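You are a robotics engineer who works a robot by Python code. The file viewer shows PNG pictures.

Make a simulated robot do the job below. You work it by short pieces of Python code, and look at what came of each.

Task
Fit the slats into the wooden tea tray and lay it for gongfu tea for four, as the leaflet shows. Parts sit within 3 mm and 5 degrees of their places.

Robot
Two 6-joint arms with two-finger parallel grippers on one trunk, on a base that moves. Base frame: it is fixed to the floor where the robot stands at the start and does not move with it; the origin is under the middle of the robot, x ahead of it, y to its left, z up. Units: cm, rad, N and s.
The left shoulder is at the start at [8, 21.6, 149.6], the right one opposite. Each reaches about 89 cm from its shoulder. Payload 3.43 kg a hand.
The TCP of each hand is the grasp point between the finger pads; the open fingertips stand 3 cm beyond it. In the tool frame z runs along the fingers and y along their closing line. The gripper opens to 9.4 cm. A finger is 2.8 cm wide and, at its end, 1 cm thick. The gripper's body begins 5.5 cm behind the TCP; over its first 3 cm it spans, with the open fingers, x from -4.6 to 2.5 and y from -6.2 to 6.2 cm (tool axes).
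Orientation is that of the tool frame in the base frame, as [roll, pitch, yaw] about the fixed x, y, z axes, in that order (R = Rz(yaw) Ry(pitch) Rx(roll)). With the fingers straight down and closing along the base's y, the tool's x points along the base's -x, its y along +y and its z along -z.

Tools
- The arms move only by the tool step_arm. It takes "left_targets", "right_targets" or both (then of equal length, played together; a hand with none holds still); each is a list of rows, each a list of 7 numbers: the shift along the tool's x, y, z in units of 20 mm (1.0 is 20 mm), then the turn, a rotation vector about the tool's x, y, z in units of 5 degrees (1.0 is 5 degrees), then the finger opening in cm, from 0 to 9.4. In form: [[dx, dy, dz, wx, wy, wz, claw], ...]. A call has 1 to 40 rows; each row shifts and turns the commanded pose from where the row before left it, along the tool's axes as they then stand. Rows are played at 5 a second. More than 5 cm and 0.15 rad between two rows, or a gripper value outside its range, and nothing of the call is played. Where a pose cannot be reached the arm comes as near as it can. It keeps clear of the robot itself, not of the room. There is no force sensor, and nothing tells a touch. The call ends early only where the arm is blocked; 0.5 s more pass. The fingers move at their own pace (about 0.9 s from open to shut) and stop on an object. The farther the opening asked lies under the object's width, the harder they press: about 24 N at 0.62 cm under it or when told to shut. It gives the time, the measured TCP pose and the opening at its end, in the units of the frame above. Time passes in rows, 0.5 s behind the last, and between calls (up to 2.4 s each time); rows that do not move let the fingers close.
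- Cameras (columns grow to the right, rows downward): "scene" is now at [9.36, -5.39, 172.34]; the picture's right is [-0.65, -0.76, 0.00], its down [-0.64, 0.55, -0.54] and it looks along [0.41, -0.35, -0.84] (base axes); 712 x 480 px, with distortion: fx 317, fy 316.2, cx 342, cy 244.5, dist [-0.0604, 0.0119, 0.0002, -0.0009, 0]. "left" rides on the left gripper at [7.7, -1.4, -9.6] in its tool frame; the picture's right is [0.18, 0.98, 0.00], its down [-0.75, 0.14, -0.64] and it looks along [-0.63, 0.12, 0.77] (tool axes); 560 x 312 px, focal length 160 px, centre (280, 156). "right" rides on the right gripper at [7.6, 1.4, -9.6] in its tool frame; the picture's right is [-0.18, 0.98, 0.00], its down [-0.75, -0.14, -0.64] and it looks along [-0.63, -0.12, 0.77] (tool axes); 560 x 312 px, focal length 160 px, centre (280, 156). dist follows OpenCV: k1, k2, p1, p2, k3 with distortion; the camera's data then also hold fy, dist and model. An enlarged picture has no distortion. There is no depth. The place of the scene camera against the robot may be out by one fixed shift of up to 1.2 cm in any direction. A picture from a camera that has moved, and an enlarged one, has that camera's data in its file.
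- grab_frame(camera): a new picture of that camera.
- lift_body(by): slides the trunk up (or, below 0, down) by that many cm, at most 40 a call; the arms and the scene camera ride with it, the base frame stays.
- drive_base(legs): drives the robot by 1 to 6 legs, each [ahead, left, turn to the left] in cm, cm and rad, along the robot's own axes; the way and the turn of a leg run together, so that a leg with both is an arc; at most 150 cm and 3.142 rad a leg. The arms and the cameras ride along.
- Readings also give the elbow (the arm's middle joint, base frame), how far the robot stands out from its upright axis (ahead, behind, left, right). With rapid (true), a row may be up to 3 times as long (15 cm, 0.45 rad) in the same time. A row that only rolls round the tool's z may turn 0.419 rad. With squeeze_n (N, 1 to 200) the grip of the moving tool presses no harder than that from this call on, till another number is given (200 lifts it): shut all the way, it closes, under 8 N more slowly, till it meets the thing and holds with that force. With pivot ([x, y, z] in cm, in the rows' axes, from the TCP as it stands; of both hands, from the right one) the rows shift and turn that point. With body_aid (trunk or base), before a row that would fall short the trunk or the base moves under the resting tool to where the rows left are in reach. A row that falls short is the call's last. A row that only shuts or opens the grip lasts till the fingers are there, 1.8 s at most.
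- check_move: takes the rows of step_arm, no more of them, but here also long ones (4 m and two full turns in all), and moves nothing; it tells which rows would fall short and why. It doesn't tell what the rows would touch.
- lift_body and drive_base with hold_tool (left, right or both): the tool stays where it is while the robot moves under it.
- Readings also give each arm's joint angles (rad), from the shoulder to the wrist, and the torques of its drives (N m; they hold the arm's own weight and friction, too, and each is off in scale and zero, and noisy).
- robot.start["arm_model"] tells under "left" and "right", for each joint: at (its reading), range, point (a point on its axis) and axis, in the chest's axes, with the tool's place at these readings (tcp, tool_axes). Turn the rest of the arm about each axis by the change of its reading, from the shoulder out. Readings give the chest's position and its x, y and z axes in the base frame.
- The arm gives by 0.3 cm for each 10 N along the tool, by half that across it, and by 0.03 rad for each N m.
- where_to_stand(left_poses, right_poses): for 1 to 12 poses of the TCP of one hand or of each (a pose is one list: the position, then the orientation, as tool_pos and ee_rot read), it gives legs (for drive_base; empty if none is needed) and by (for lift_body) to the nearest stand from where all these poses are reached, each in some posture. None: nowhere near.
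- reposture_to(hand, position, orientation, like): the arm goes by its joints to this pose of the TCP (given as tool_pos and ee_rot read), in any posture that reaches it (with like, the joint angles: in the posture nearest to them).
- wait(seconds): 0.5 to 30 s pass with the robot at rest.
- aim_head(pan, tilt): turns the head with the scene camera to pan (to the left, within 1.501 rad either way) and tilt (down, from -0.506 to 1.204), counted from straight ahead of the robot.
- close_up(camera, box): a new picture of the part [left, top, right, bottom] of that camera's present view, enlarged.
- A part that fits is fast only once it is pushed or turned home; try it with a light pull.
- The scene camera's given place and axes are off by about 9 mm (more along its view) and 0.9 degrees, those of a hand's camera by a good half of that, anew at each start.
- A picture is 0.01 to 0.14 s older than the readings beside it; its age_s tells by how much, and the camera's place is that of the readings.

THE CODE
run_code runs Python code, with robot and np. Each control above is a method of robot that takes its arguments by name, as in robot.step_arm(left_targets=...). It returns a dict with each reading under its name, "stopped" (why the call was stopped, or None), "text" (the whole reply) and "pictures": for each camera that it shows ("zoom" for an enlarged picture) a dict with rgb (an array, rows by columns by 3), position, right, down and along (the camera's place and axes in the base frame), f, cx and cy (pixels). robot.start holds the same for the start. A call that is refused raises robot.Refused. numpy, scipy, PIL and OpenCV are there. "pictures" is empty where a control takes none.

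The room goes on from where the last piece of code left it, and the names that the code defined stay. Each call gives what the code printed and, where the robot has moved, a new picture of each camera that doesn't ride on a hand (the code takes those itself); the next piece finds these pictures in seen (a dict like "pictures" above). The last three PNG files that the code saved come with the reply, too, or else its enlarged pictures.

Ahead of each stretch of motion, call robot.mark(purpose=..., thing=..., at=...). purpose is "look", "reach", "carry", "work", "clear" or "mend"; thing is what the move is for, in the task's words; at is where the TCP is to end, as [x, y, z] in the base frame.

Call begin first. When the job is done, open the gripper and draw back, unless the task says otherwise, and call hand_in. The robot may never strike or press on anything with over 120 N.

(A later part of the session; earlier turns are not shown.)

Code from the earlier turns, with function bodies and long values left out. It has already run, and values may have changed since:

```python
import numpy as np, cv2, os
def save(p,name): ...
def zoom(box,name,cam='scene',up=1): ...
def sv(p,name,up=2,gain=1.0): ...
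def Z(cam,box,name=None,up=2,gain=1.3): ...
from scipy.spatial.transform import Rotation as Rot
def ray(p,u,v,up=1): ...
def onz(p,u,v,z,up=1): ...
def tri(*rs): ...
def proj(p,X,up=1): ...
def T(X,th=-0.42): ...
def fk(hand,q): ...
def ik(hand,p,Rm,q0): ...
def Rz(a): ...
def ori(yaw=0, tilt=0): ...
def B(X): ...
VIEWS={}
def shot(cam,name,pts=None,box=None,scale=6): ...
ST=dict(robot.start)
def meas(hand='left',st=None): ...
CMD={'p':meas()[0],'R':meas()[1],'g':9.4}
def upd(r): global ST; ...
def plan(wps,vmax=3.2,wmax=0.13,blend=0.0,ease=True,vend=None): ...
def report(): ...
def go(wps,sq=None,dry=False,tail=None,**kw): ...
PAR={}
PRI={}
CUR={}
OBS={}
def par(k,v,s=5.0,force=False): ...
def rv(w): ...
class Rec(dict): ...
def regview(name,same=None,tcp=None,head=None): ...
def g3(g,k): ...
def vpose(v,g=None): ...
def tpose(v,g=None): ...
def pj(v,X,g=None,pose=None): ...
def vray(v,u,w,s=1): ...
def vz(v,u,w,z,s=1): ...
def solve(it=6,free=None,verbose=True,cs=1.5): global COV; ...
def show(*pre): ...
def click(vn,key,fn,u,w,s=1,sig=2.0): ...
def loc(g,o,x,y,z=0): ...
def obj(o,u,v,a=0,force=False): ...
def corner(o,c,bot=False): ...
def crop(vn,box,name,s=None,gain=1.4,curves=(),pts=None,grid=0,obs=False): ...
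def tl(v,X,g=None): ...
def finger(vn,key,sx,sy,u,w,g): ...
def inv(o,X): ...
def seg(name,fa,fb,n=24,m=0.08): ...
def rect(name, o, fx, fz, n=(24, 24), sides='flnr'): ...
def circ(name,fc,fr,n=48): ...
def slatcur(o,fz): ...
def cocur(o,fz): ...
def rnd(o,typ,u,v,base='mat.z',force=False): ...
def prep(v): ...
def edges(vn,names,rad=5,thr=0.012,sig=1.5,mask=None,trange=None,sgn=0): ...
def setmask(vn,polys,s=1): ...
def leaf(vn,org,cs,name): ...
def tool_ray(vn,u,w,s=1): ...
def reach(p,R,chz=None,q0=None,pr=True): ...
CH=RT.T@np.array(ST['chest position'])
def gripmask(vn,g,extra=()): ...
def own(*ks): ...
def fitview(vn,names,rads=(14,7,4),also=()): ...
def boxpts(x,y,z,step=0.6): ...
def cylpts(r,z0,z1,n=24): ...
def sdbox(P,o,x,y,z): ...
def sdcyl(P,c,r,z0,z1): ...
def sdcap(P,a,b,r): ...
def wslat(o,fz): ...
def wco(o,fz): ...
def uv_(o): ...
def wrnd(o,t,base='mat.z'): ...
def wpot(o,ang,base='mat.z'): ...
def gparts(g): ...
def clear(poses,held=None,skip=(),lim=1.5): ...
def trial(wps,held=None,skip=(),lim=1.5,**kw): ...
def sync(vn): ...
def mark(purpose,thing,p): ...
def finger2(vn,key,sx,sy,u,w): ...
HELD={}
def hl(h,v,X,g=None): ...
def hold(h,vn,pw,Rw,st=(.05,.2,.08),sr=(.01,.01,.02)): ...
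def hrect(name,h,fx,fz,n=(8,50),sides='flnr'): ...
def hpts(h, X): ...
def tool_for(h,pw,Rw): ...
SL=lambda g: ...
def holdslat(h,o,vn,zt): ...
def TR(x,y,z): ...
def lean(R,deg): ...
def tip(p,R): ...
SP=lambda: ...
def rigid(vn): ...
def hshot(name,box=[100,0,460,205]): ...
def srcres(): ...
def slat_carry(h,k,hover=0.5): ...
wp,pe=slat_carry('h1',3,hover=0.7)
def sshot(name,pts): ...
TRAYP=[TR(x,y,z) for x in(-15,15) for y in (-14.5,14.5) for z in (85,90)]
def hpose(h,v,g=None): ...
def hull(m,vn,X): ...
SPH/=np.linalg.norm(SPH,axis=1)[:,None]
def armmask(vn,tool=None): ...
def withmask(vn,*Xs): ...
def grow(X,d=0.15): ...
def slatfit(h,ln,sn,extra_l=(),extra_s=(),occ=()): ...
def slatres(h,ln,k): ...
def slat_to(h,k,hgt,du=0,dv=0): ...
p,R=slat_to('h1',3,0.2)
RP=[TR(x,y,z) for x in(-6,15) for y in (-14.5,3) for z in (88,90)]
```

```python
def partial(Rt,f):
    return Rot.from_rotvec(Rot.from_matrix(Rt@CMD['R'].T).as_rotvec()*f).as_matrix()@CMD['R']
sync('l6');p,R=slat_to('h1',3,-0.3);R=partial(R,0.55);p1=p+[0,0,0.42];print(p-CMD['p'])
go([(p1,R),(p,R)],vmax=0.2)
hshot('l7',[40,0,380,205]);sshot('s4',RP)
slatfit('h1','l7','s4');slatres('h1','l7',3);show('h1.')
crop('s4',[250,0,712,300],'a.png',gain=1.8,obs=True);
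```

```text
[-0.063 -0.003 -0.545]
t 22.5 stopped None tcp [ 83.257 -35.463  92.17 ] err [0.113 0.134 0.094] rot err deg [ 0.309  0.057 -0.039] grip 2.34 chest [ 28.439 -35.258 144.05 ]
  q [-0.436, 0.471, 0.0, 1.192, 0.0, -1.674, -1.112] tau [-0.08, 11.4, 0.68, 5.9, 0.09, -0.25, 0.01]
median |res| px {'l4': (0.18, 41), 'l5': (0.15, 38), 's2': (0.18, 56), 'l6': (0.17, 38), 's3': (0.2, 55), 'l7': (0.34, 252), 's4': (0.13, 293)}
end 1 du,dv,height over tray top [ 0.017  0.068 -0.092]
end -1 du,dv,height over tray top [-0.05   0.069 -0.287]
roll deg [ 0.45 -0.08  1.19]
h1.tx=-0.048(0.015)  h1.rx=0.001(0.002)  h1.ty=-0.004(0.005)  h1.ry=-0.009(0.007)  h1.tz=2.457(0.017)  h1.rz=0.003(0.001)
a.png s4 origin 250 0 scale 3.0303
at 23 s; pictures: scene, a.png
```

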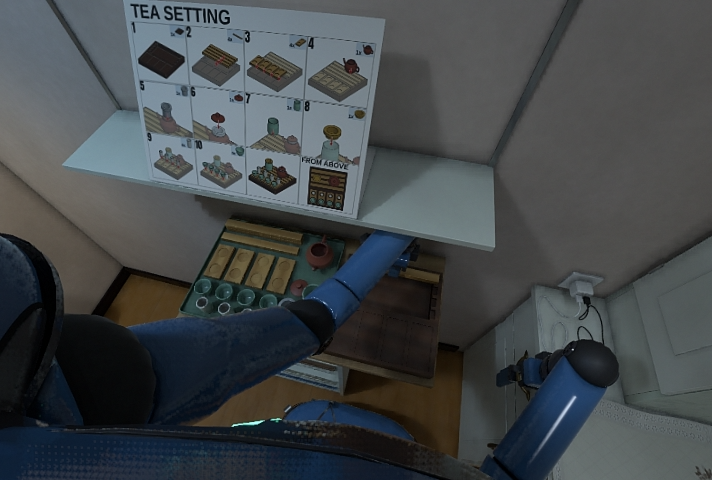

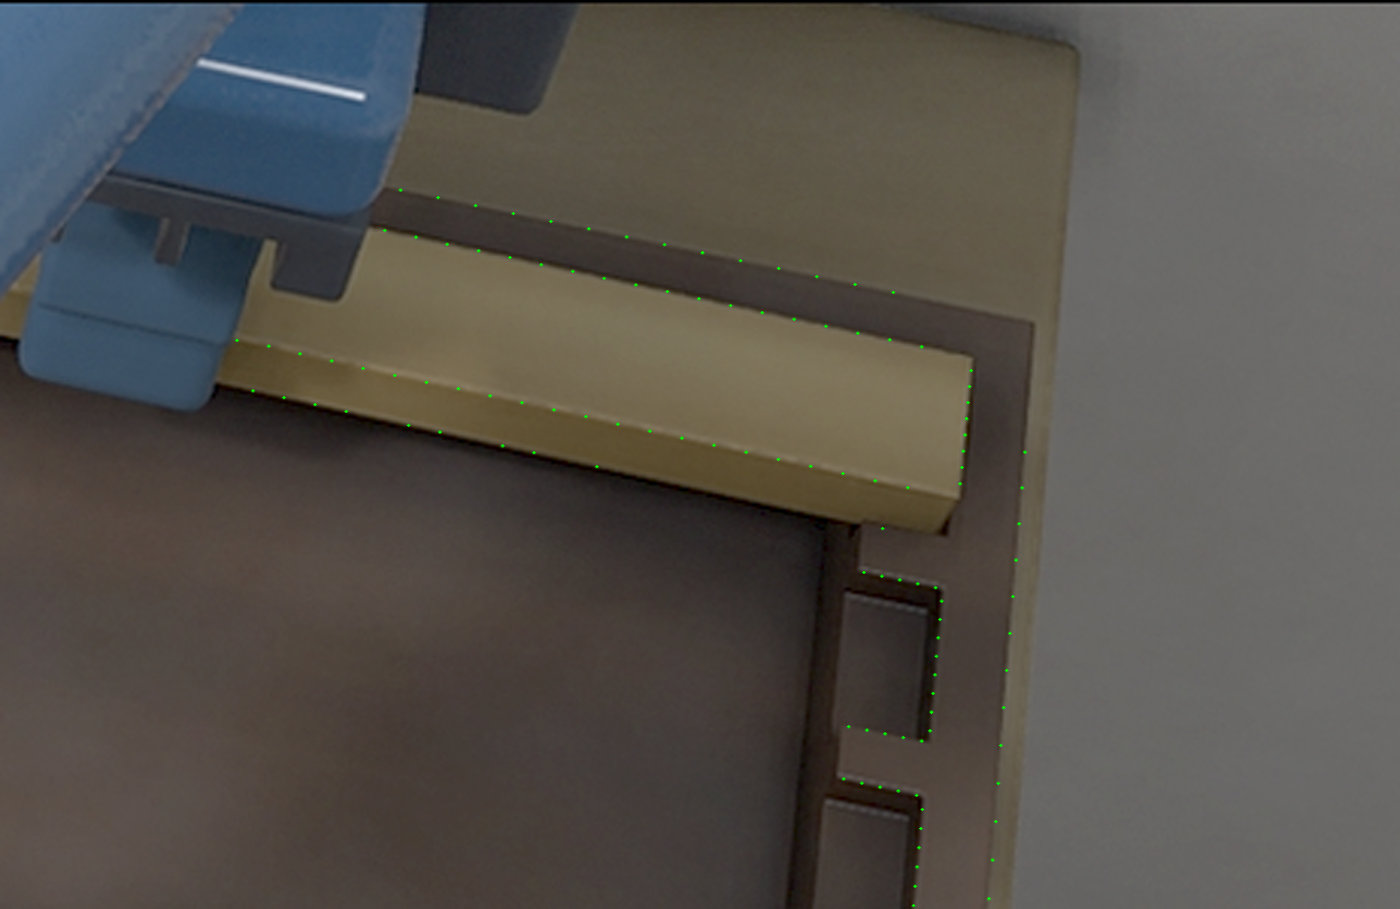

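```python
def rehold(h,h2,st=(.05,.03,.08),sr=(.01,.03,.01)):
    HELD[h2]=dict(R=HELD[h]['R'])
    for a,s,s2 in zip('xyz',st,sr): par(f'{h2}.t{a}',PAR[f'{h}.t{a}'],s,True);par(f'{h2}.r{a}',PAR[f'{h}.r{a}'],s2,True)
for k in [k for k in OBS if k[0] in('l7','s4') and k[1].startswith('h1')]: OBS.pop(k)
solve(3,free=own('h1'),verbose=False);show('h1.')
rehold('h1','h1b',sr=(.01,.01,.01));PRI['h1b.rx']=(PAR['h1b.rx'],.03);hrect('h1b.t','h1b',SL,lambda g:0)
slatfit('h1b','l7','s4');slatres('h1b','l7',3);show('h1b.')
p,R=tpose('l7');print(p-CMD['p'],np.degrees(Rot.from_matrix(R@CMD['R'].T).as_rotvec()))
v=shot('right','r1',box=[200,0,560,200]);crop('r1',None,'a.png',gain=1.6);
```

```text
h1.tx=-0.044(0.017)  h1.rx=0.000(0.002)  h1.ty=-0.003(0.006)  h1.ry=-0.006(0.007)  h1.tz=2.458(0.019)  h1.rz=0.003(0.001)
median |res| px {'l7': (0.28, 252), 's4': (0.13, 290)}
end 1 du,dv,height over tray top [ 0.003  0.063 -0.033]
end -1 du,dv,height over tray top [-0.032  0.064 -0.33 ]
roll deg [ 0.69 -0.15  1.27]
h1b.tx=-0.062(0.029)  h1b.rx=0.005(0.005)  h1b.ty=-0.004(0.010)  h1b.ry=-0.010(0.008)  h1b.tz=2.450(0.033)  h1b.rz=0.004(0.002)
[-0.017  0.045  0.11 ] [ 0.333  0.032 -0.036]
a.png r1 origin 0 0 scale 0.6484
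at 23 s; pictures: a.png
```

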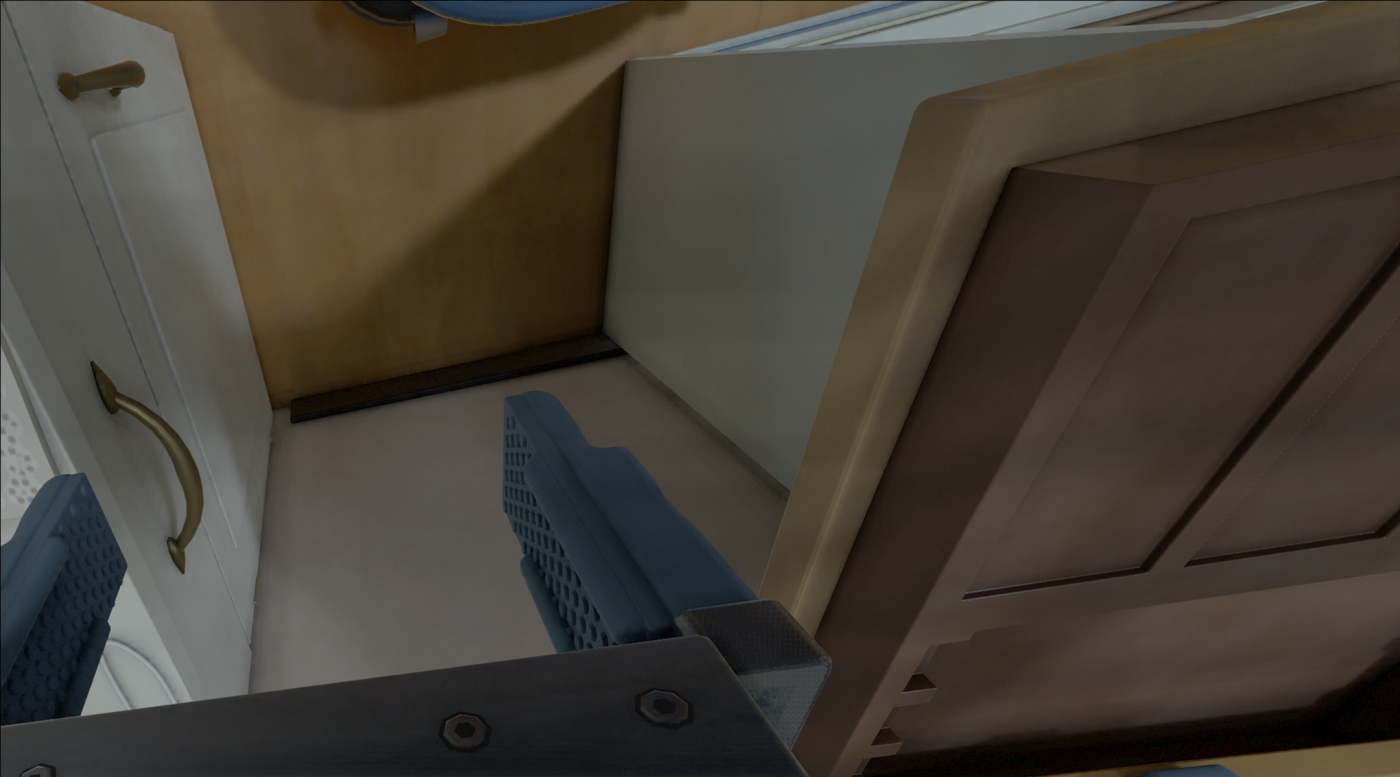

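```python
go([(CMD['p']+[0,-0.11,-0.03],CMD['R'])],vmax=0.1)
hshot('l8',[40,0,380,205]);sshot('s5',RP)
rehold('h1b','h1c',sr=(.03,.01,.01));hrect('h1c.t','h1c',SL,lambda g:0)
slatfit('h1c','l8','s5');slatres('h1c','l8',3);show('h1c.')
p,R=tpose('l8');print(p-CMD['p'],np.degrees(Rot.from_matrix(R@CMD['R'].T).as_rotvec()))
v=shot('right','r1',box=[400,150,560,312]);crop('r1',None,'a.png',gain=1.8);
```

```text
t 23.2 stopped None tcp [ 83.221 -35.556  91.95 ] err [ 0.078  0.151 -0.096] rot err deg [ 0.077  0.167 -0.153] grip 2.34 chest [ 28.463 -35.215 144.05 ]
  q [-0.436, 0.473, 0.0, 1.183, 0.005, -1.667, -1.112] tau [-0.8, 12.16, 0.68, 6.48, -0.2, -0.08, 0.04]
median |res| px {'l8': (0.37, 249), 's5': (0.12, 286)}
end 1 du,dv,height over tray top [ 0.045 -0.041 -0.313]
end -1 du,dv,height over tray top [-0.031 -0.04  -0.436]
roll deg [ 0.29 -0.16  1.18]
h1c.tx=-0.058(0.029)  h1c.rx=0.003(0.005)  h1c.ty=-0.005(0.010)  h1c.ry=-0.012(0.008)  h1c.tz=2.441(0.033)  h1c.rz=0.004(0.002)
[ 0.013  0.069 -0.062] [ 0.075  0.155 -0.123]
a.png r1 origin 0 0 scale 1.0299
at 23 s; pictures: scene, a.png
```

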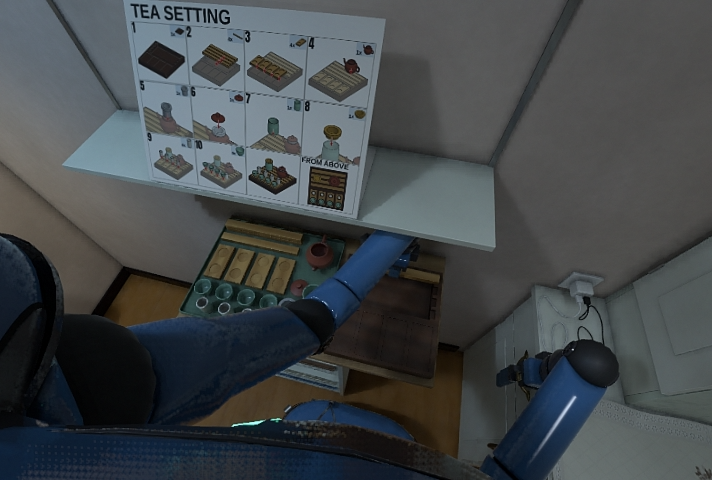

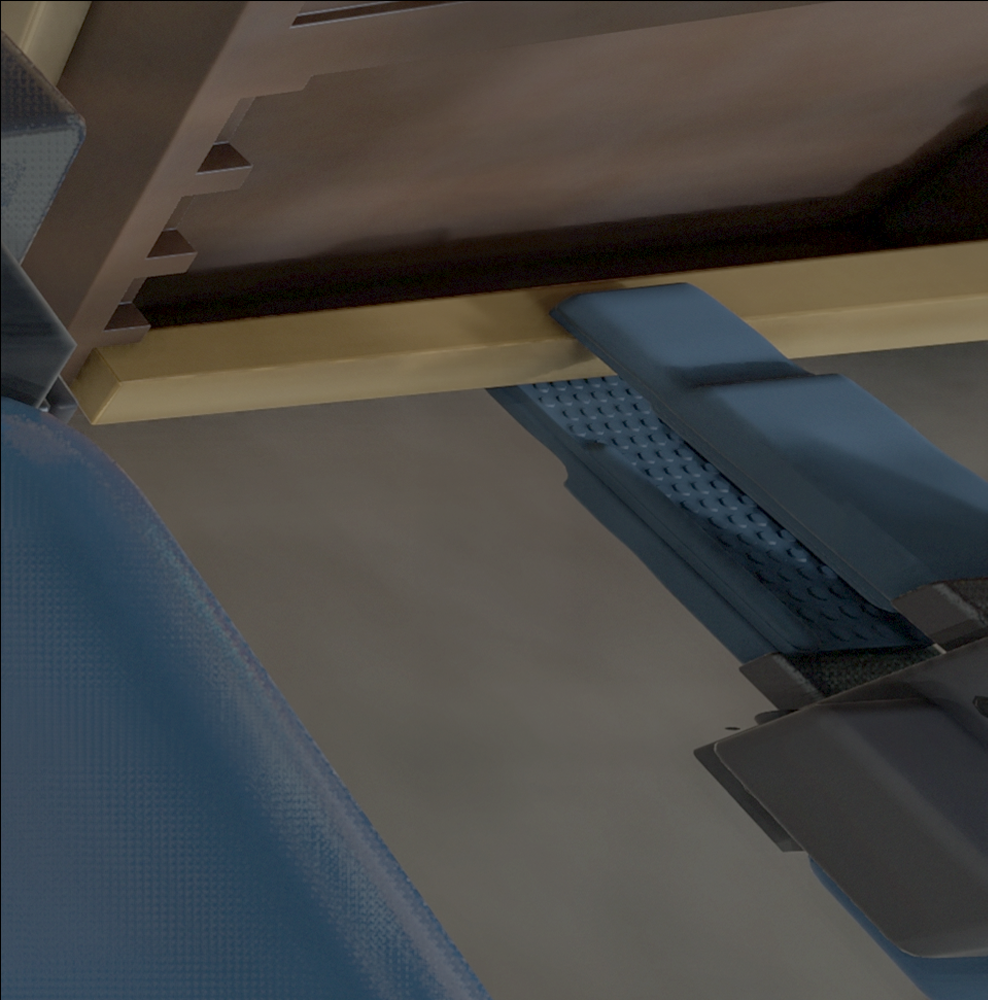

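```python
mark('work','slat',CMD['p']-[0,0,0.4])
go([(CMD['p']+[0,0,-0.72],CMD['R'])],vmax=0.25)
hshot('l9',[40,0,380,205]);sshot('s6',RP)
rehold('h1c','h1d',st=(.05,.03,.15),sr=(.03,.01,.01));hrect('h1d.t','h1d',SL,lambda g:0)
slatfit('h1d','l9','s6');slatres('h1d','l9',3);show('h1d.')
p,R=tpose('l9');print(p-CMD['p'],np.degrees(Rot.from_matrix(R@CMD['R'].T).as_rotvec()))
crop('s6',[250,0,712,300],'a.png',gain=1.8,obs=True,s=2);
```

```text
t 24.1 stopped None tcp [ 83.092 -35.537  91.62 ] err [-0.051  0.17   0.294] rot err deg [-0.081 -0.467 -0.152] grip 2.34 chest [ 28.512 -35.105 144.1  ]
  q [-0.436, 0.469, 0.0, 1.176, 0.005, -1.648, -1.112] tau [-1.25, 9.59, 1.13, 3.44, 0.08, 0.15, 0.09]
median |res| px {'l9': (0.38, 241), 's6': (0.12, 280)}
end 1 du,dv,height over tray top [ 0.047 -0.029 -0.771]
end -1 du,dv,height over tray top [-0.013 -0.029 -0.704]
roll deg [-0.15 -1.01  1.21]
h1d.tx=-0.043(0.029)  h1d.rx=-0.001(0.005)  h1d.ty=-0.007(0.010)  h1d.ry=-0.018(0.008)  h1d.tz=2.432(0.037)  h1d.rz=0.003(0.002)
[-0.021  0.087  0.285] [-0.157 -0.357 -0.058]
a.png s6 origin 250 0 scale 2
at 24 s; pictures: scene, a.png
```

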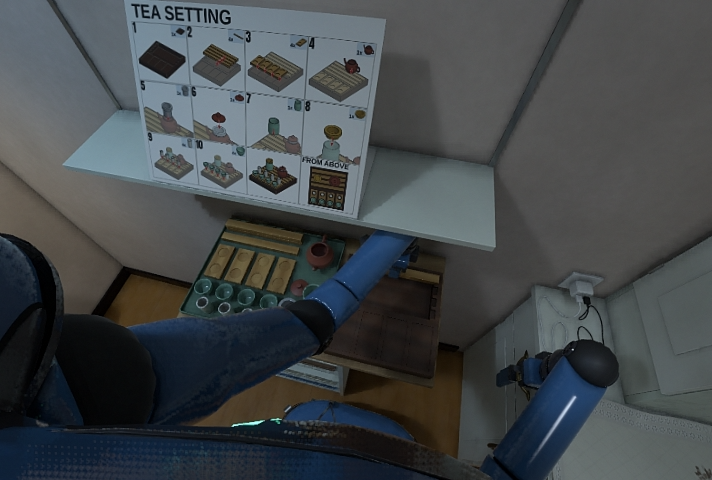

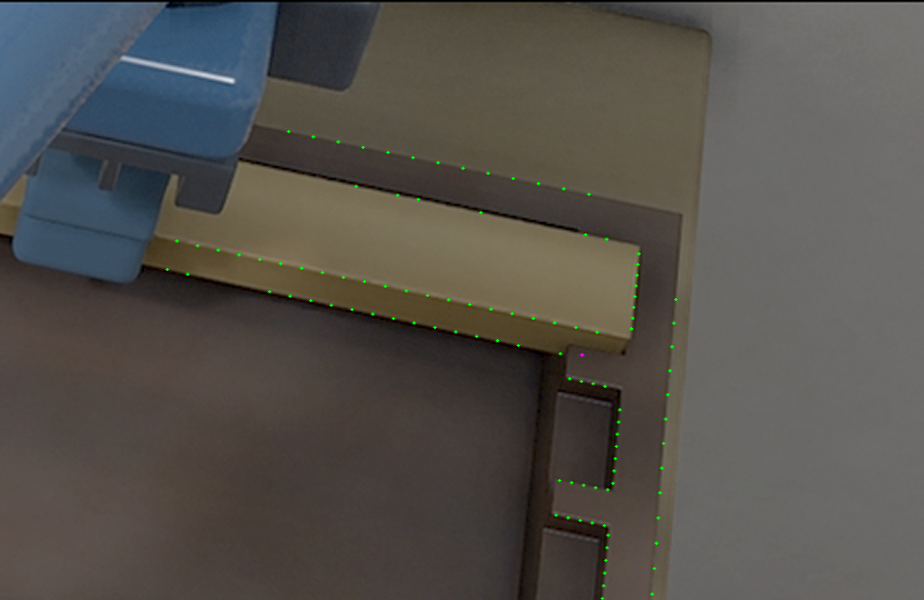

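```python
go([(CMD['p']+[0,0,0.55],CMD['R'])],vmax=0.25)
hshot('l10',[40,0,380,205]);sshot('s7',RP)
rehold('h1d','h1e',st=(.05,.03,.15),sr=(.03,.01,.01));hrect('h1e.t','h1e',SL,lambda g:0)
slatfit('h1e','l10','s7');slatres('h1e','l10',3);show('h1e.')
p,R=tpose('l10');print(p-CMD['p'],np.degrees(Rot.from_matrix(R@CMD['R'].T).as_rotvec()))
crop('s7',[250,0,712,300],'a.png',gain=1.8,obs=True,s=2);
```

```text
t 25.1 stopped None tcp [ 83.039 -35.615  91.87 ] err [-0.104  0.092 -0.006] rot err deg [0.021 0.108 0.018] grip 2.34 chest [ 28.421 -35.146 144.01 ]
  q [-0.438, 0.469, 0.0, 1.182, 0.003, -1.662, -1.108] tau [0.04, 12.65, 0.9, 6.53, -0.08, -0.19, 0.06]
median |res| px {'l10': (0.39, 248), 's7': (0.13, 294)}
end 1 du,dv,height over tray top [-0.014 -0.058 -0.519]
end -1 du,dv,height over tray top [-0.029 -0.058 -0.571]
roll deg [ 0.13 -0.76  1.32]
h1e.tx=-0.046(0.029)  h1e.rx=-0.000(0.005)  h1e.ty=-0.007(0.010)  h1e.ry=-0.020(0.008)  h1e.tz=2.434(0.036)  h1e.rz=0.004(0.002)
[-0.035  0.043 -0.069] [0.075 0.032 0.037]
a.png s7 origin 250 0 scale 2
at 25 s; pictures: scene, a.png
```

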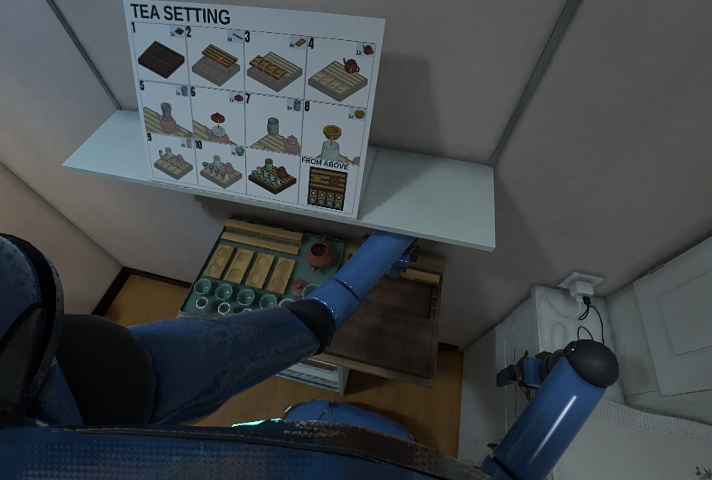

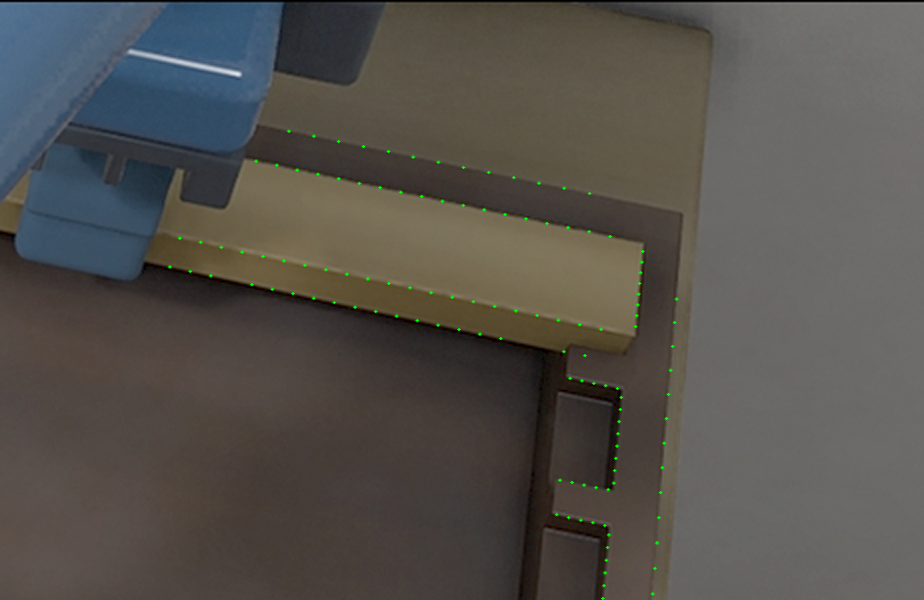

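```python
z0=CMD['p'].copy()
go([(z0+[0.02,0,-1.15],CMD['R'])],vmax=0.35)
go([(z0+[0.02,0,-0.02],CMD['R'])],vmax=0.35)
hshot('l11',[40,0,380,205]);sshot('s8',RP)
rehold('h1e','h1f',st=(.05,.03,.25),sr=(.03,.01,.01));hrect('h1f.t','h1f',SL,lambda g:0)
slatfit('h1f','l11','s8');slatres('h1f','l11',3);show('h1f.')
p,R=tpose('l11');print(p-CMD['p'],np.degrees(Rot.from_matrix(R@CMD['R'].T).as_rotvec()))
crop('s8',[250,0,712,300],'a.png',gain=1.8,obs=True,s=2);
```

```text
t 26.2 stopped None tcp [ 83.119 -35.645  91.56 ] err [-0.045  0.062  0.834] rot err deg [-0.137 -0.526  0.02 ] grip 2.34 chest [ 28.06  -35.121 144.06 ]
  q [-0.436, 0.473, 0.0, 1.166, 0.003, -1.641, -1.11] tau [0.19, 7.26, 0.51, 0.92, -0.21, 0.77, -0.01]
t 27.5 stopped None tcp [ 83.044 -35.624  91.78 ] err [-0.12   0.083 -0.076] rot err deg [ 0.081 -0.005  0.019] grip 2.34 chest [ 28.477 -35.    144.03 ]
  q [-0.436, 0.471, 0.0, 1.18, 0.005, -1.66, -1.11] tau [-0.96, 11.68, 0.97, 6.53, -0.12, -0.21, 0.14]
median |res| px {'l11': (0.35, 246), 's8': (0.13, 287)}
end 1 du,dv,height over tray top [ 0.041 -0.031 -0.563]
end -1 du,dv,height over tray top [ 0.003 -0.031 -0.584]
roll deg [ 0.06 -0.73  1.26]
h1f.tx=-0.051(0.029)  h1f.rx=-0.001(0.005)  h1f.ty=-0.007(0.010)  h1f.ry=-0.020(0.008)  h1f.tz=2.441(0.036)  h1f.rz=0.003(0.002)
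[-0.011  0.079 -0.072] [ 0.029  0.044 -0.011]
a.png s8 origin 250 0 scale 2
at 27 s; pictures: scene, a.png
```

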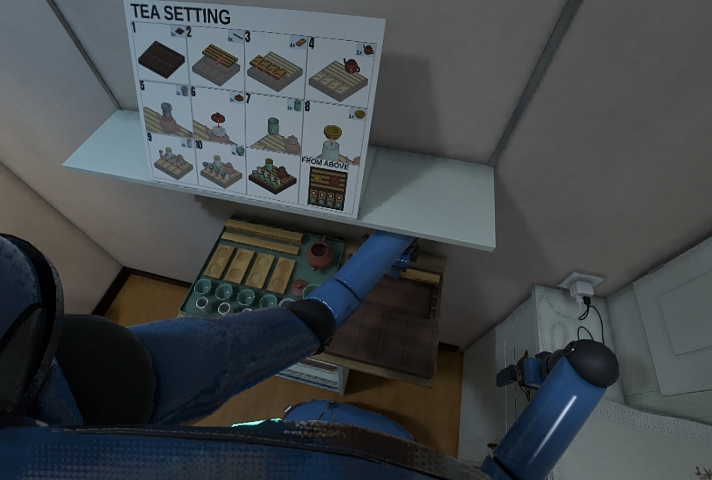

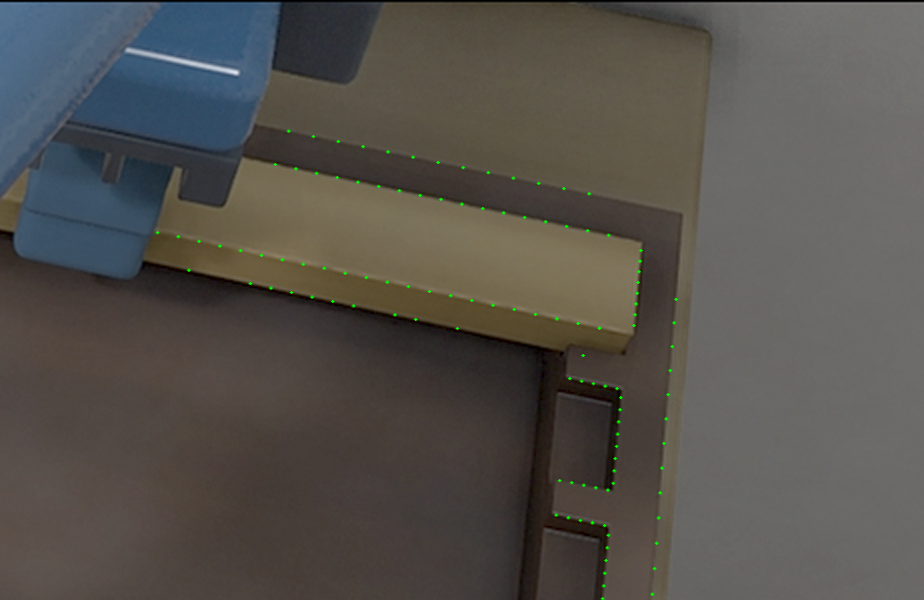

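```python
for k in [k for k in OBS if k[1][:2]=='h1' or k[0] in('l7','l8','l9','l10','l11','s3','s4','s5','s6','s7','s8')]: OBS.pop(k)
ZS=lambda g=PAR:g['tray.z']-g['tray.nd']+g['slat.H']
def placed_slat(k):
    o=f'S{k}';X=TR(PAR['tray.n0']+k*PAR['tray.np'],0,0);obj(o,X[0],X[1],PAR['tray.a'],True)
    for a,s in zip('uva',(.1,.1,.008)): PRI[f'{o}.{a}']=(PAR[f'{o}.{a}'],s)
    slatcur(o,lambda g:g['tray.z']-g['tray.nd']+g['slat.H']);wslat(o,ZS)
placed_slat(3);slatcur('sN0',lambda g:g['mat.z']+g['slat.H']);slatcur('sF0',lambda g:g['mat.z']+g['slat.H'])
sync('l11')
mark('clear','slat',CMD['p']+[0,0,1.5])
go([(CMD['p']+[0,0,-0.2],CMD['R'])],vmax=0.25,tail=[3.0])
def slat_back(o,zt,hover=0.8):
    p0,R0=CMD['p'],CMD['R'];RS=ori(-90+np.degrees(PAR[o+'.a']));RL=lean(RS,14)
    pe=np.array([PAR[o+'.u'],PAR[o+'.v'],zt+3+hover])
    return [(p0+[0,0,1.6],R0,3.0),(tip((77.3,-26,93.0),RL),RL,3.0),(tip((77.3,-9,93.0),RL),RL,3.0),(pe+[-2.0,-1.5,1.2],lean(RS,2),3.0),(pe,RS,3.0)],pe
wp,pe=slat_back('sF1',PAR['mat.z']+2*PAR['slat.H']);trial(wp,blend=4,vmax=4,lim=2)
```

```text
t 28.2 stopped None tcp [ 83.043 -35.647  91.57 ] err [-0.11  -0.019 -0.015] rot err deg [ 0.052 -0.049  0.029] grip 3.04 chest [ 28.453 -35.022 144.04 ]
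  q [-0.438, 0.471, 0.0, 1.173, 0.005, -1.655, -1.108] tau [-0.41, 12.22, 1.24, 6.61, -0.21, -0.21, 0.06]
21 rows; ik err 0.0 q5 min -1.73 q6 -1.91 -1.11 q4 0.08 | {'fingers-tray': (1.03, 0), 'fingers-S3': (0.37, 0), 'wrist-shelf': (1.02, 10), 'forearm-shelf': (0.82, 10), 'fingers-sF1': (0.85, 20), 'body-wall': (0.73, 20), 'forearm-wall': (1.33, 20), 'wrist-wall': (1.53, 20)}
every row is in reach
at 28 s; pictures: scene
```

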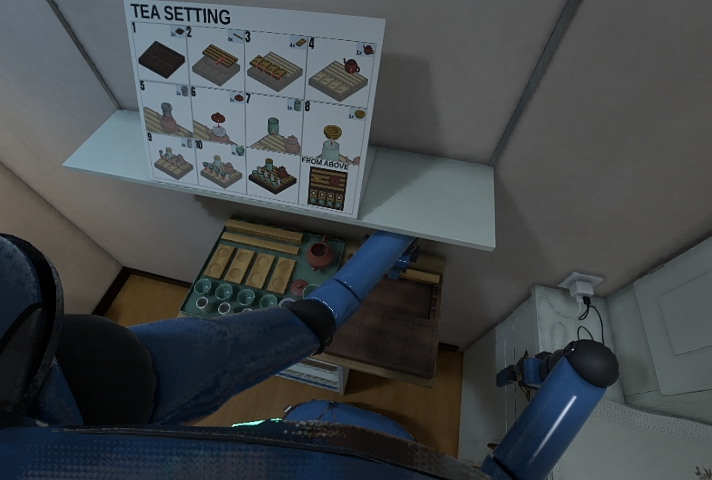

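```python
def slat_back(o,zt,hover=0.8):
    p0,R0=CMD['p'],CMD['R'];RS=ori(-90+np.degrees(PAR[o+'.a']));RL=lean(RS,19);RM=lean(RS,9)
    pe=np.array([PAR[o+'.u'],PAR[o+'.v'],zt+3+hover])
    return [(p0+[0,0,1.6],R0,3.0),(tip((77.0,-24,93.0),RL),RL,3.0),(tip((77.0,-10,93.0),RL),RL,3.0),(tip((81.5,0,90.8),RM),RM,3.0),(pe+[-0.5,-0.5,0.7],RS,3.0),(pe,RS,3.0)],pe
wp,pe=slat_back('sF1',PAR['mat.z']+2*PAR['slat.H']);trial(wp,blend=4,vmax=4,lim=1.6)
mark('reach','slat',pe-[0,0,1.2]);go(wp,blend=4,vmax=4)
def slatbox(o,zt): return loc(PAR,o,*grow(SP()).T[:2],grow(SP())[:,2]+zt)
hshot('l12',[60,0,420,205]);v=VIEWS['l12'];v['mask']=withmask('l12')
fitview('l12',['c2','c3','c4','b','sF1']);fitview('l12',['sN0.t:n'],rads=(8,4),also=('sN0',))
p,R=tpose('l12');print(p-CMD['p'],np.degrees(Rot.from_matrix(R@CMD['R'].T).as_rotvec()))
sshot('s9',TRAYP);armmask('s9','l12');fitview('s9',['tray.o:n','tray.o:r','tray.p','tray.nL1','tray.nL2','tray.nL3','tray.nR1','tray.nR2','tray.nR3'],rads=(6,3));fitview('s9',['S3.t'],rads=(4,2),also=('S3',))
print(inv('tray',[PAR['S3.u'],PAR['S3.v'],0])-[PAR['tray.n0']+3*PAR['tray.np'],0,0],PAR['S3.a']-PAR['tray.a'])
crop('l12',None,'a.png',obs=True,gain=1.6);crop('s9',[150,0,860,420],'b.png',obs=True,gain=1.8);
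```

```text
21 rows; ik err 0.0 q5 min -1.72 q6 -1.91 -1.11 q4 0.09 | {'fingers-tray': (1.01, 0), 'fingers-S3': (0.36, 0), 'forearm-shelf': (1.57, 5), 'body-wall': (0.73, 20), 'fingers-sF1': (0.85, 20), 'forearm-wall': (1.33, 20), 'wrist-wall': (1.53, 20)}
every row is in reach
t 32.7 stopped None tcp [86.954  5.527 92.08 ] err [-0.084  0.033 -0.064] rot err deg [ 0.173 -0.03   0.037] grip 3.04 chest [ 28.499 -35.001 144.04 ]
  q [0.365, 0.545, 0.0, 1.07, -0.002, -1.613, -1.908] tau [-0.02, 12.56, 1.04, 6.4, -0.06, -0.03, 0.04]
median |res| px {'l12': (0.25, 513)}
median |res| px {'s0': (0.31, 50), 's1': (0.05, 36), 'l0': (0.4, 31), 'l1': (0.14, 48), 'l12': (0.26, 545)}
[-0.093 -0.009 -0.009] [ 0.066 -0.044  0.038]
median |res| px {'s9': (0.11, 444)}
median |res| px {'s9': (0.11, 520)}
[-0.053 -0.047  0.   ] -0.00039135894968072085
a.png l12 origin 0 0 scale 0.6484
b.png s9 origin 150 0 scale 2.1407
at 33 s; pictures: scene, a.png, b.png
```

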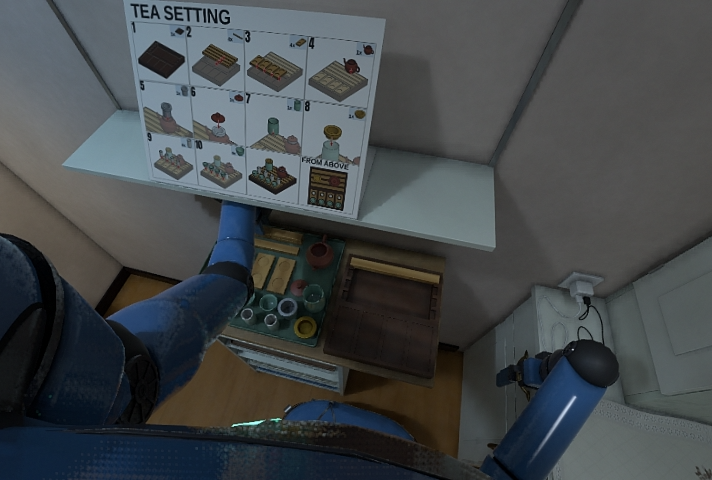

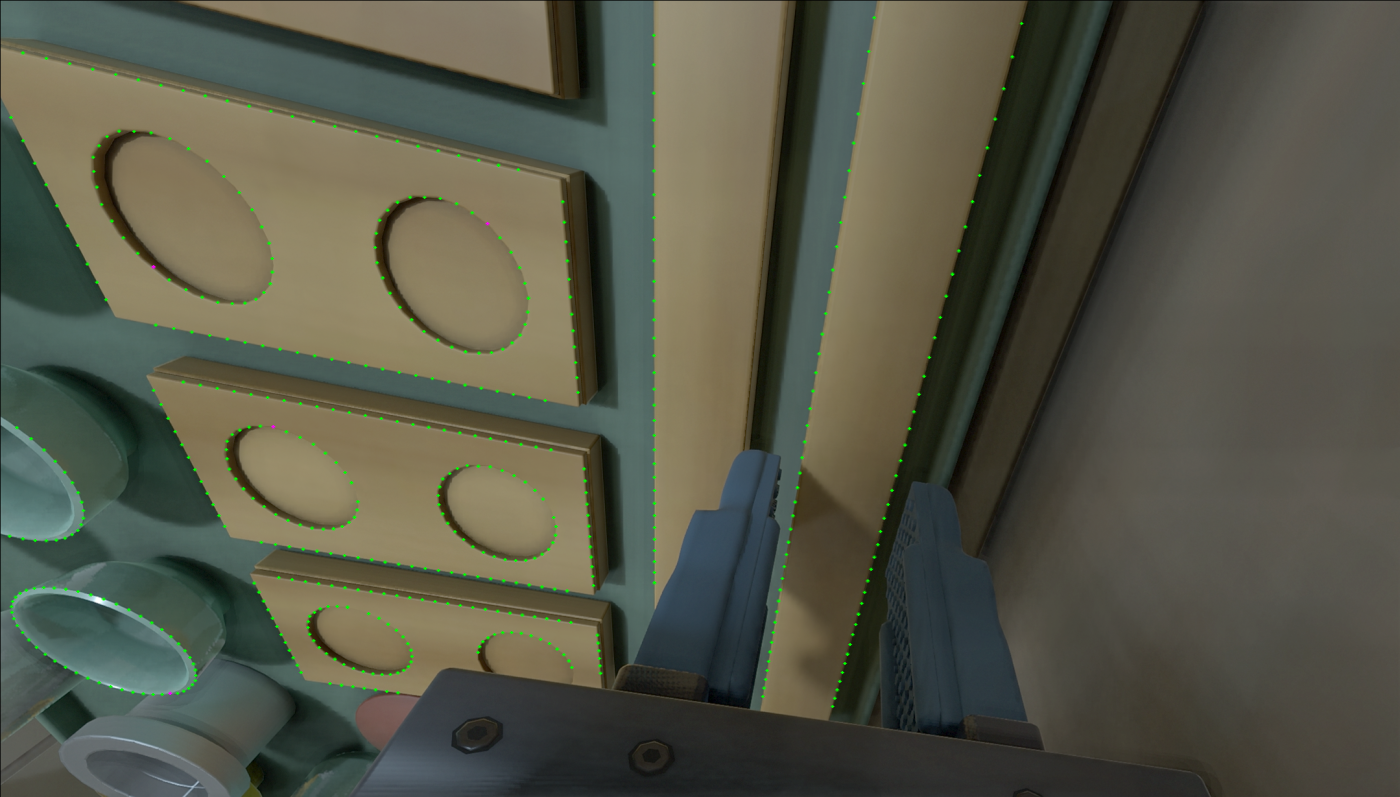

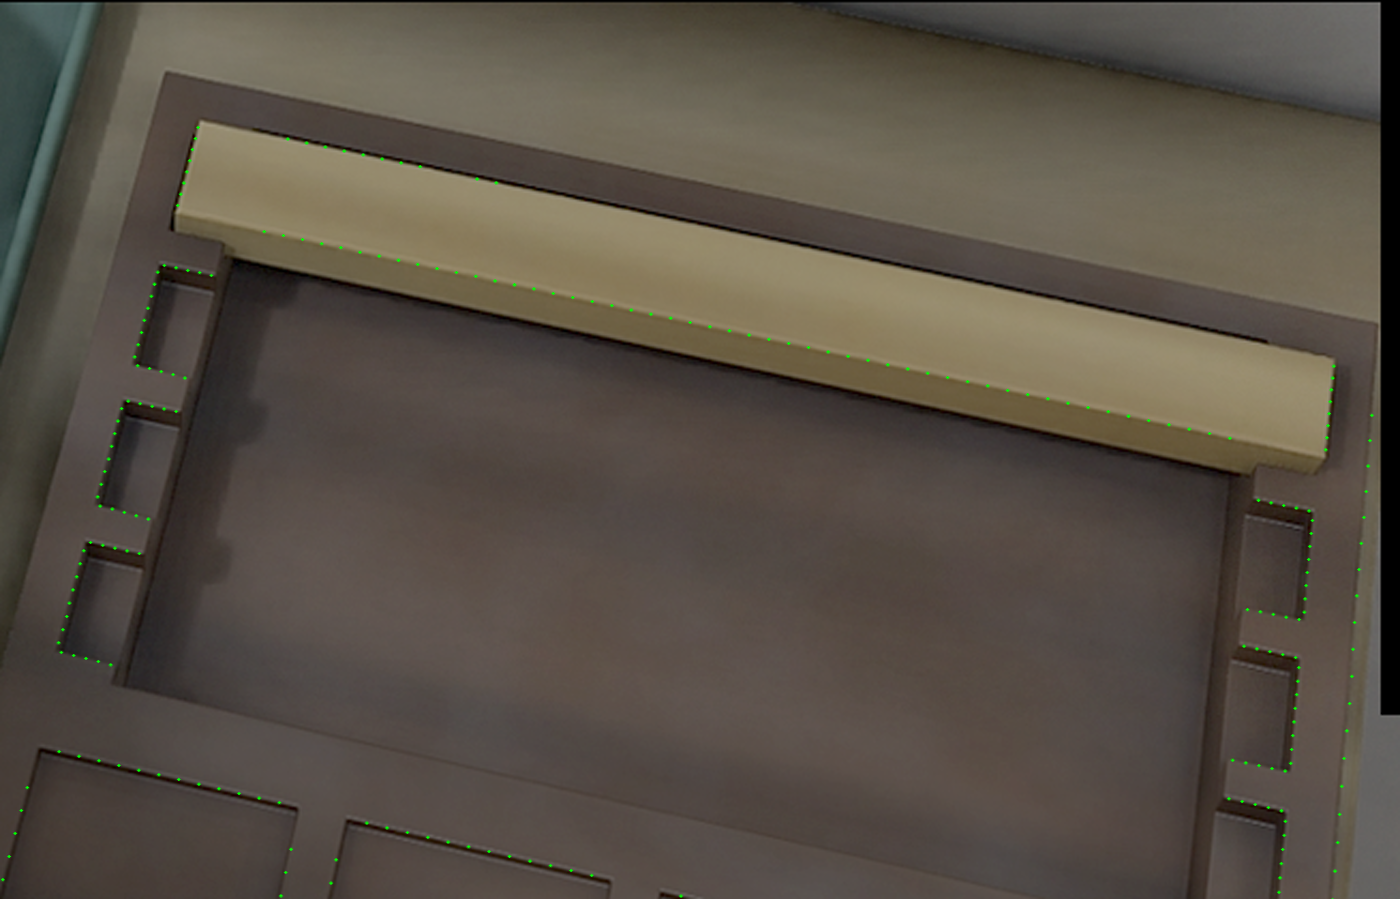

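```python
def slat_grip(o,zt,vn,depth=0.48):
    sync(vn);RS=ori(-90+np.degrees(PAR[o+'.a']));pg=np.array([PAR[o+'.u'],PAR[o+'.v'],zt+3-depth])
    go([(pg+[0,0,0.75],RS,3.0),(pg,RS,3.0)],vmax=0.6,blend=0.3,tail=[1.9],sq=24)
zt=PAR['mat.z']+2*PAR['slat.H']
slat_grip('sF1',zt,'l12')
hshot('l13',[60,0,380,205]);fitview('l13',['c2','c3','c4','b','sN0.t:n'])
holdslat('h2','sF1','l13',zt);PRI['h2.tx']=(PAR['h2.tx'],0.05)
def slat_carry(h,k,hover=0.5):
    p0,R0=CMD['p'],CMD['R'];xk=PAR['tray.n0']+k*PAR['tray.np']
    pe,Re=tool_for(h,TR(xk,0,PAR['tray.z']+PAR['slat.H']+hover),Rz(PAR['tray.a']));RL=lean(Re,20);RM=lean(Re,13)
    w=[(np.r_[p0[:2],max(p0[2]+2.0,91.5)],R0),(tip((78.5,4,91.6),RM),RM),(tip((75.8,-1,94.0),RL),RL),(tip((75.8,-31,94.0),RL),RL)]
    if k>=2: w+=[(tip((77.5,-35.3,91.9),RM),RM),(pe+[0,0,0.9],Re)]
    else: w+=[(tip((pe[0],-35.3,91.9),RM),RM),(pe+[0,0,0.9],Re)]
    return w+[(pe,Re)],pe
sync('l13');wp,pe=slat_carry('h2',2,0.4);trial(wp,hpts('h2',SP()),blend=3,vmax=3.6,lim=1.6)
crop('l13',None,'a.png',obs=True,gain=1.6,s=0.45);
```

```text
t 34.6 stopped None tcp [87.072  5.58  91.02 ] err [0.034 0.086 0.156] rot err deg [ 0.173 -0.03   0.037] grip 2.34 chest [ 28.472 -35.013 144.04 ]
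  q [0.365, 0.552, 0.0, 1.021, 0.0, -1.571, -1.908] tau [-0.47, 12.41, 0.7, 5.64, -0.23, 0.09, 0.12]
median |res| px {'l13': (0.34, 427)}
h2.tx=-0.002(0.030)  h2.rx=-0.000(0.004)  h2.ty=-0.001(0.009)  h2.ry=0.001(0.010)  h2.tz=2.613(0.038)  h2.rz=0.001(0.001)
29 rows; ik err 0.0 q5 min -1.76 q6 -1.96 -1.03 q4 0.16 | {'body-wall': (0.77, 0), 'forearm-wall': (1.41, 0), 'held-sF0': (0.84, 0), 'forearm-shelf': (1.52, 7), 'held-tray': (0.4, 28), 'held-S3': (0.94, 28), 'fingers-S3': (0.76, 28), 'fingers-tray': (1.55, 28)}
every row is in reach
a.png l13 origin 0 0 scale 0.45
at 35 s; pictures: scene, a.png
```

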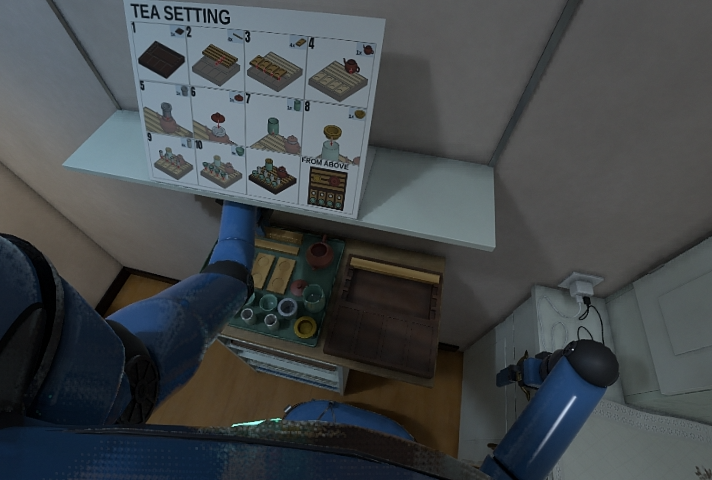

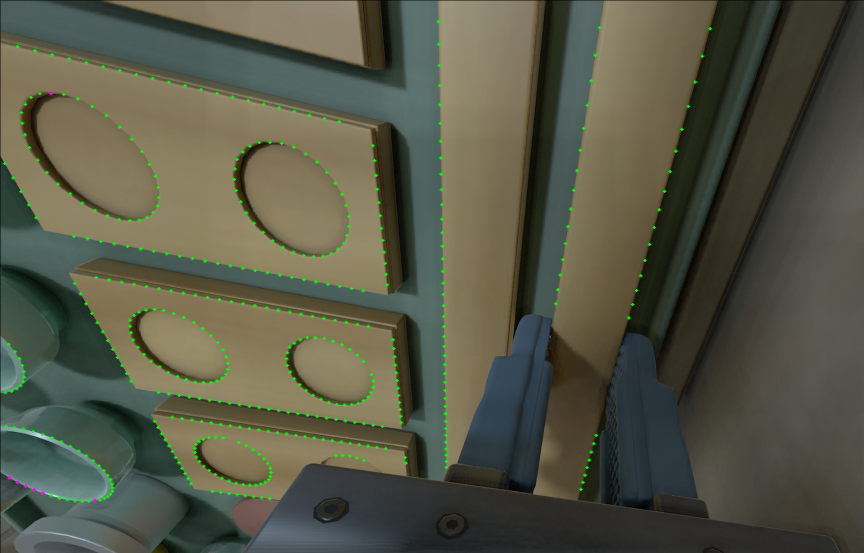

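```python
mark('carry','slat',pe-[0,0,0.7]);go(wp,blend=3,vmax=3.6)
NV=[13,9]
def look_slat(h,k,new=True):
    NV[0]+=1;NV[1]+=1;ln,sn=f'l{NV[0]}',f's{NV[1]}'
    hshot(ln,[40,0,400,205]);sshot(sn,RP)
    h2=h+'x'+str(NV[0]);rehold(h,h2,st=(.05,.03,.05),sr=(.015,.01,.01));hrect(h2+'.t',h2,SL,lambda g:0)
    occ=[slatbox(f'S{j}',ZS()) for j in range(k+1,4)]
    slatfit(h2,ln,sn,occ=occ);slatres(h2,ln,k);show(h2+'.')
    p,R=tpose(ln);print('true-cmd',p-CMD['p'],np.degrees(Rot.from_matrix(R@CMD['R'].T).as_rotvec()),'tips over slat top',p[2]-3-ZS())
    return h2,ln,sn
h,ln,sn=look_slat('h2',2)
crop(ln,None,'a.png',obs=True,gain=1.8,s=0.45);crop(sn,[250,0,712,300],'b.png',gain=1.8,obs=True,s=2);
```

```text
t 40.9 stopped None tcp [ 79.727 -35.824  93.1  ] err [ 0.018 -0.092  0.169] rot err deg [-0.327 -0.058 -0.129] grip 2.34 chest [ 28.485 -35.019 144.04 ]
  q [-0.471, 0.368, 0.0, 1.381, 0.002, -1.745, -1.075] tau [-0.53, 11.4, 0.54, 5.88, -0.18, -0.08, -0.02]
median |res| px {'l14': (0.29, 271), 's10': (0.14, 260)}
end 1 du,dv,height over tray top [ 0.011 -0.124  0.483]
end -1 du,dv,height over tray top [-0.023 -0.123  0.679]
roll deg [-0.45 -0.38  1.27]
h2x14.tx=-0.013(0.027)  h2x14.rx=-0.002(0.006)  h2x14.ty=0.001(0.012)  h2x14.ry=-0.005(0.008)  h2x14.tz=2.609(0.031)  h2x14.rz=0.001(0.002)
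true-cmd [-0.017 -0.083  0.177] [-0.389 -0.044 -0.098] tips over slat top 0.9104878298671935
a.png l14 origin 0 0 scale 0.45
b.png s10 origin 250 0 scale 2
at 41 s; pictures: scene, a.png, b.png
```

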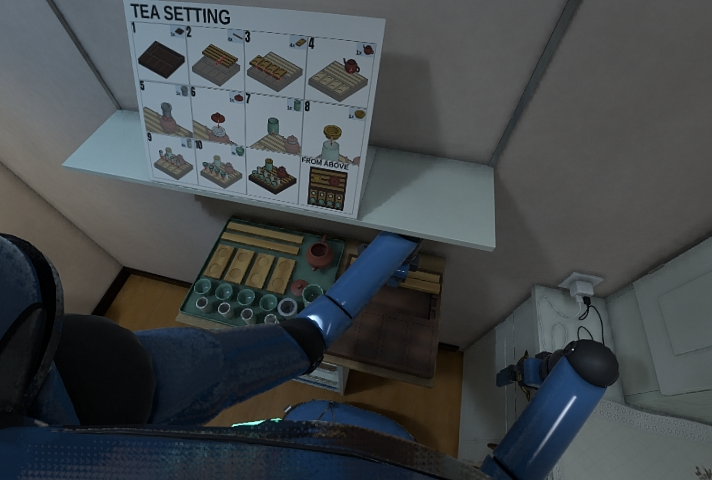

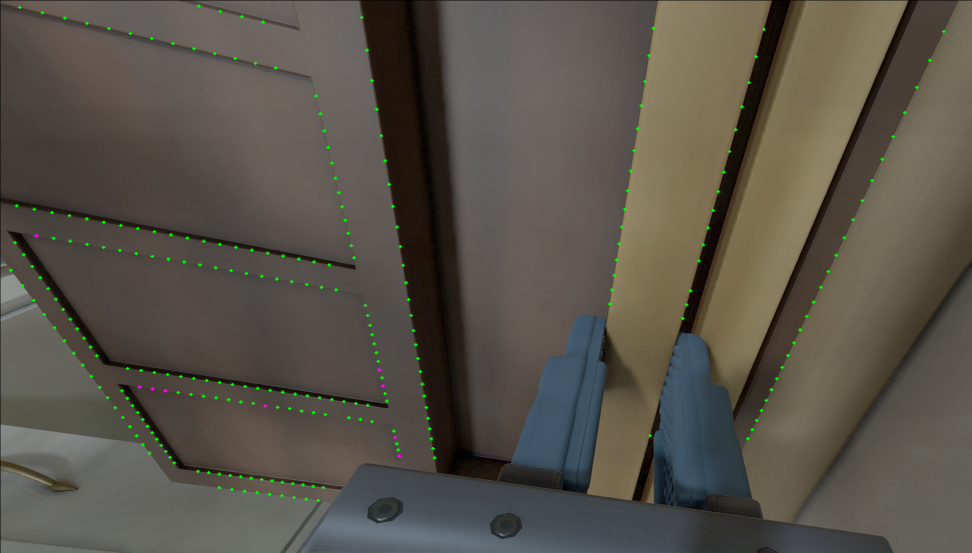

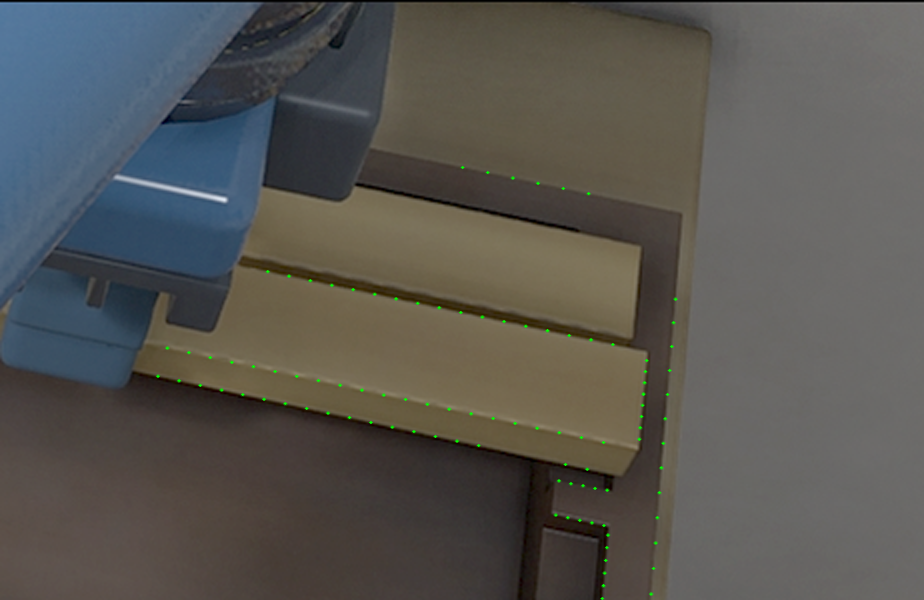

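```python
def slat_step(h,ln,k,hgt,f=0.6,fr=0.5,dv=-0.01):
    sync(ln);pw,Rw=hpose(h,ln);p,R=slat_to(h,k,hgt,0,dv);R2=partial(R,fr)
    tgt=TR(PAR['tray.n0']+k*PAR['tray.np'],dv,PAR['tray.z']+PAR['slat.H']+hgt);tgt[:2]=pw[:2]+f*(tgt[:2]-pw[:2])
    p=tgt-R2@g3(PAR,h+'.t');print('move',p-CMD['p'],np.degrees(Rot.from_matrix(R2@CMD['R'].T).as_rotvec()))
    go([(p,R2)],vmax=0.22)
slat_step(h,ln,2,0.13)
h,ln,sn=look_slat(h,2)
crop(sn,[250,0,712,300],'b.png',gain=1.8,obs=True,s=1.5);
```

```text
move [ 0.017  0.051 -0.451] [0.223 0.19  0.039]
t 41.8 stopped None tcp [ 79.674 -35.705  92.5  ] err [-0.034  0.059 -0.158] rot err deg [ 0.351 -0.021  0.044] grip 2.34 chest [ 28.493 -35.037 144.04 ]
  q [-0.471, 0.372, 0.0, 1.36, -0.003, -1.733, -1.075] tau [-0.17, 11.72, 0.62, 6.58, -0.17, -0.08, 0.06]
median |res| px {'l15': (0.29, 265), 's11': (0.14, 259)}
end 1 du,dv,height over tray top [ 0.057 -0.009  0.035]
end -1 du,dv,height over tray top [ 0.018 -0.009  0.015]
roll deg [ 0.05 -0.46  1.26]
h2x14x15.tx=-0.014(0.028)  h2x14x15.rx=-0.002(0.005)  h2x14x15.ty=-0.000(0.011)  h2x14x15.ry=-0.010(0.008)  h2x14x15.tz=2.610(0.032)  h2x14x15.rz=0.001(0.002)
true-cmd [ 0.032  0.029 -0.105] [ 0.299  0.002 -0.044] tips over slat top 0.3549420286028493
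b.png s11 origin 250 0 scale 1.5
at 42 s; pictures: scene, b.png
```

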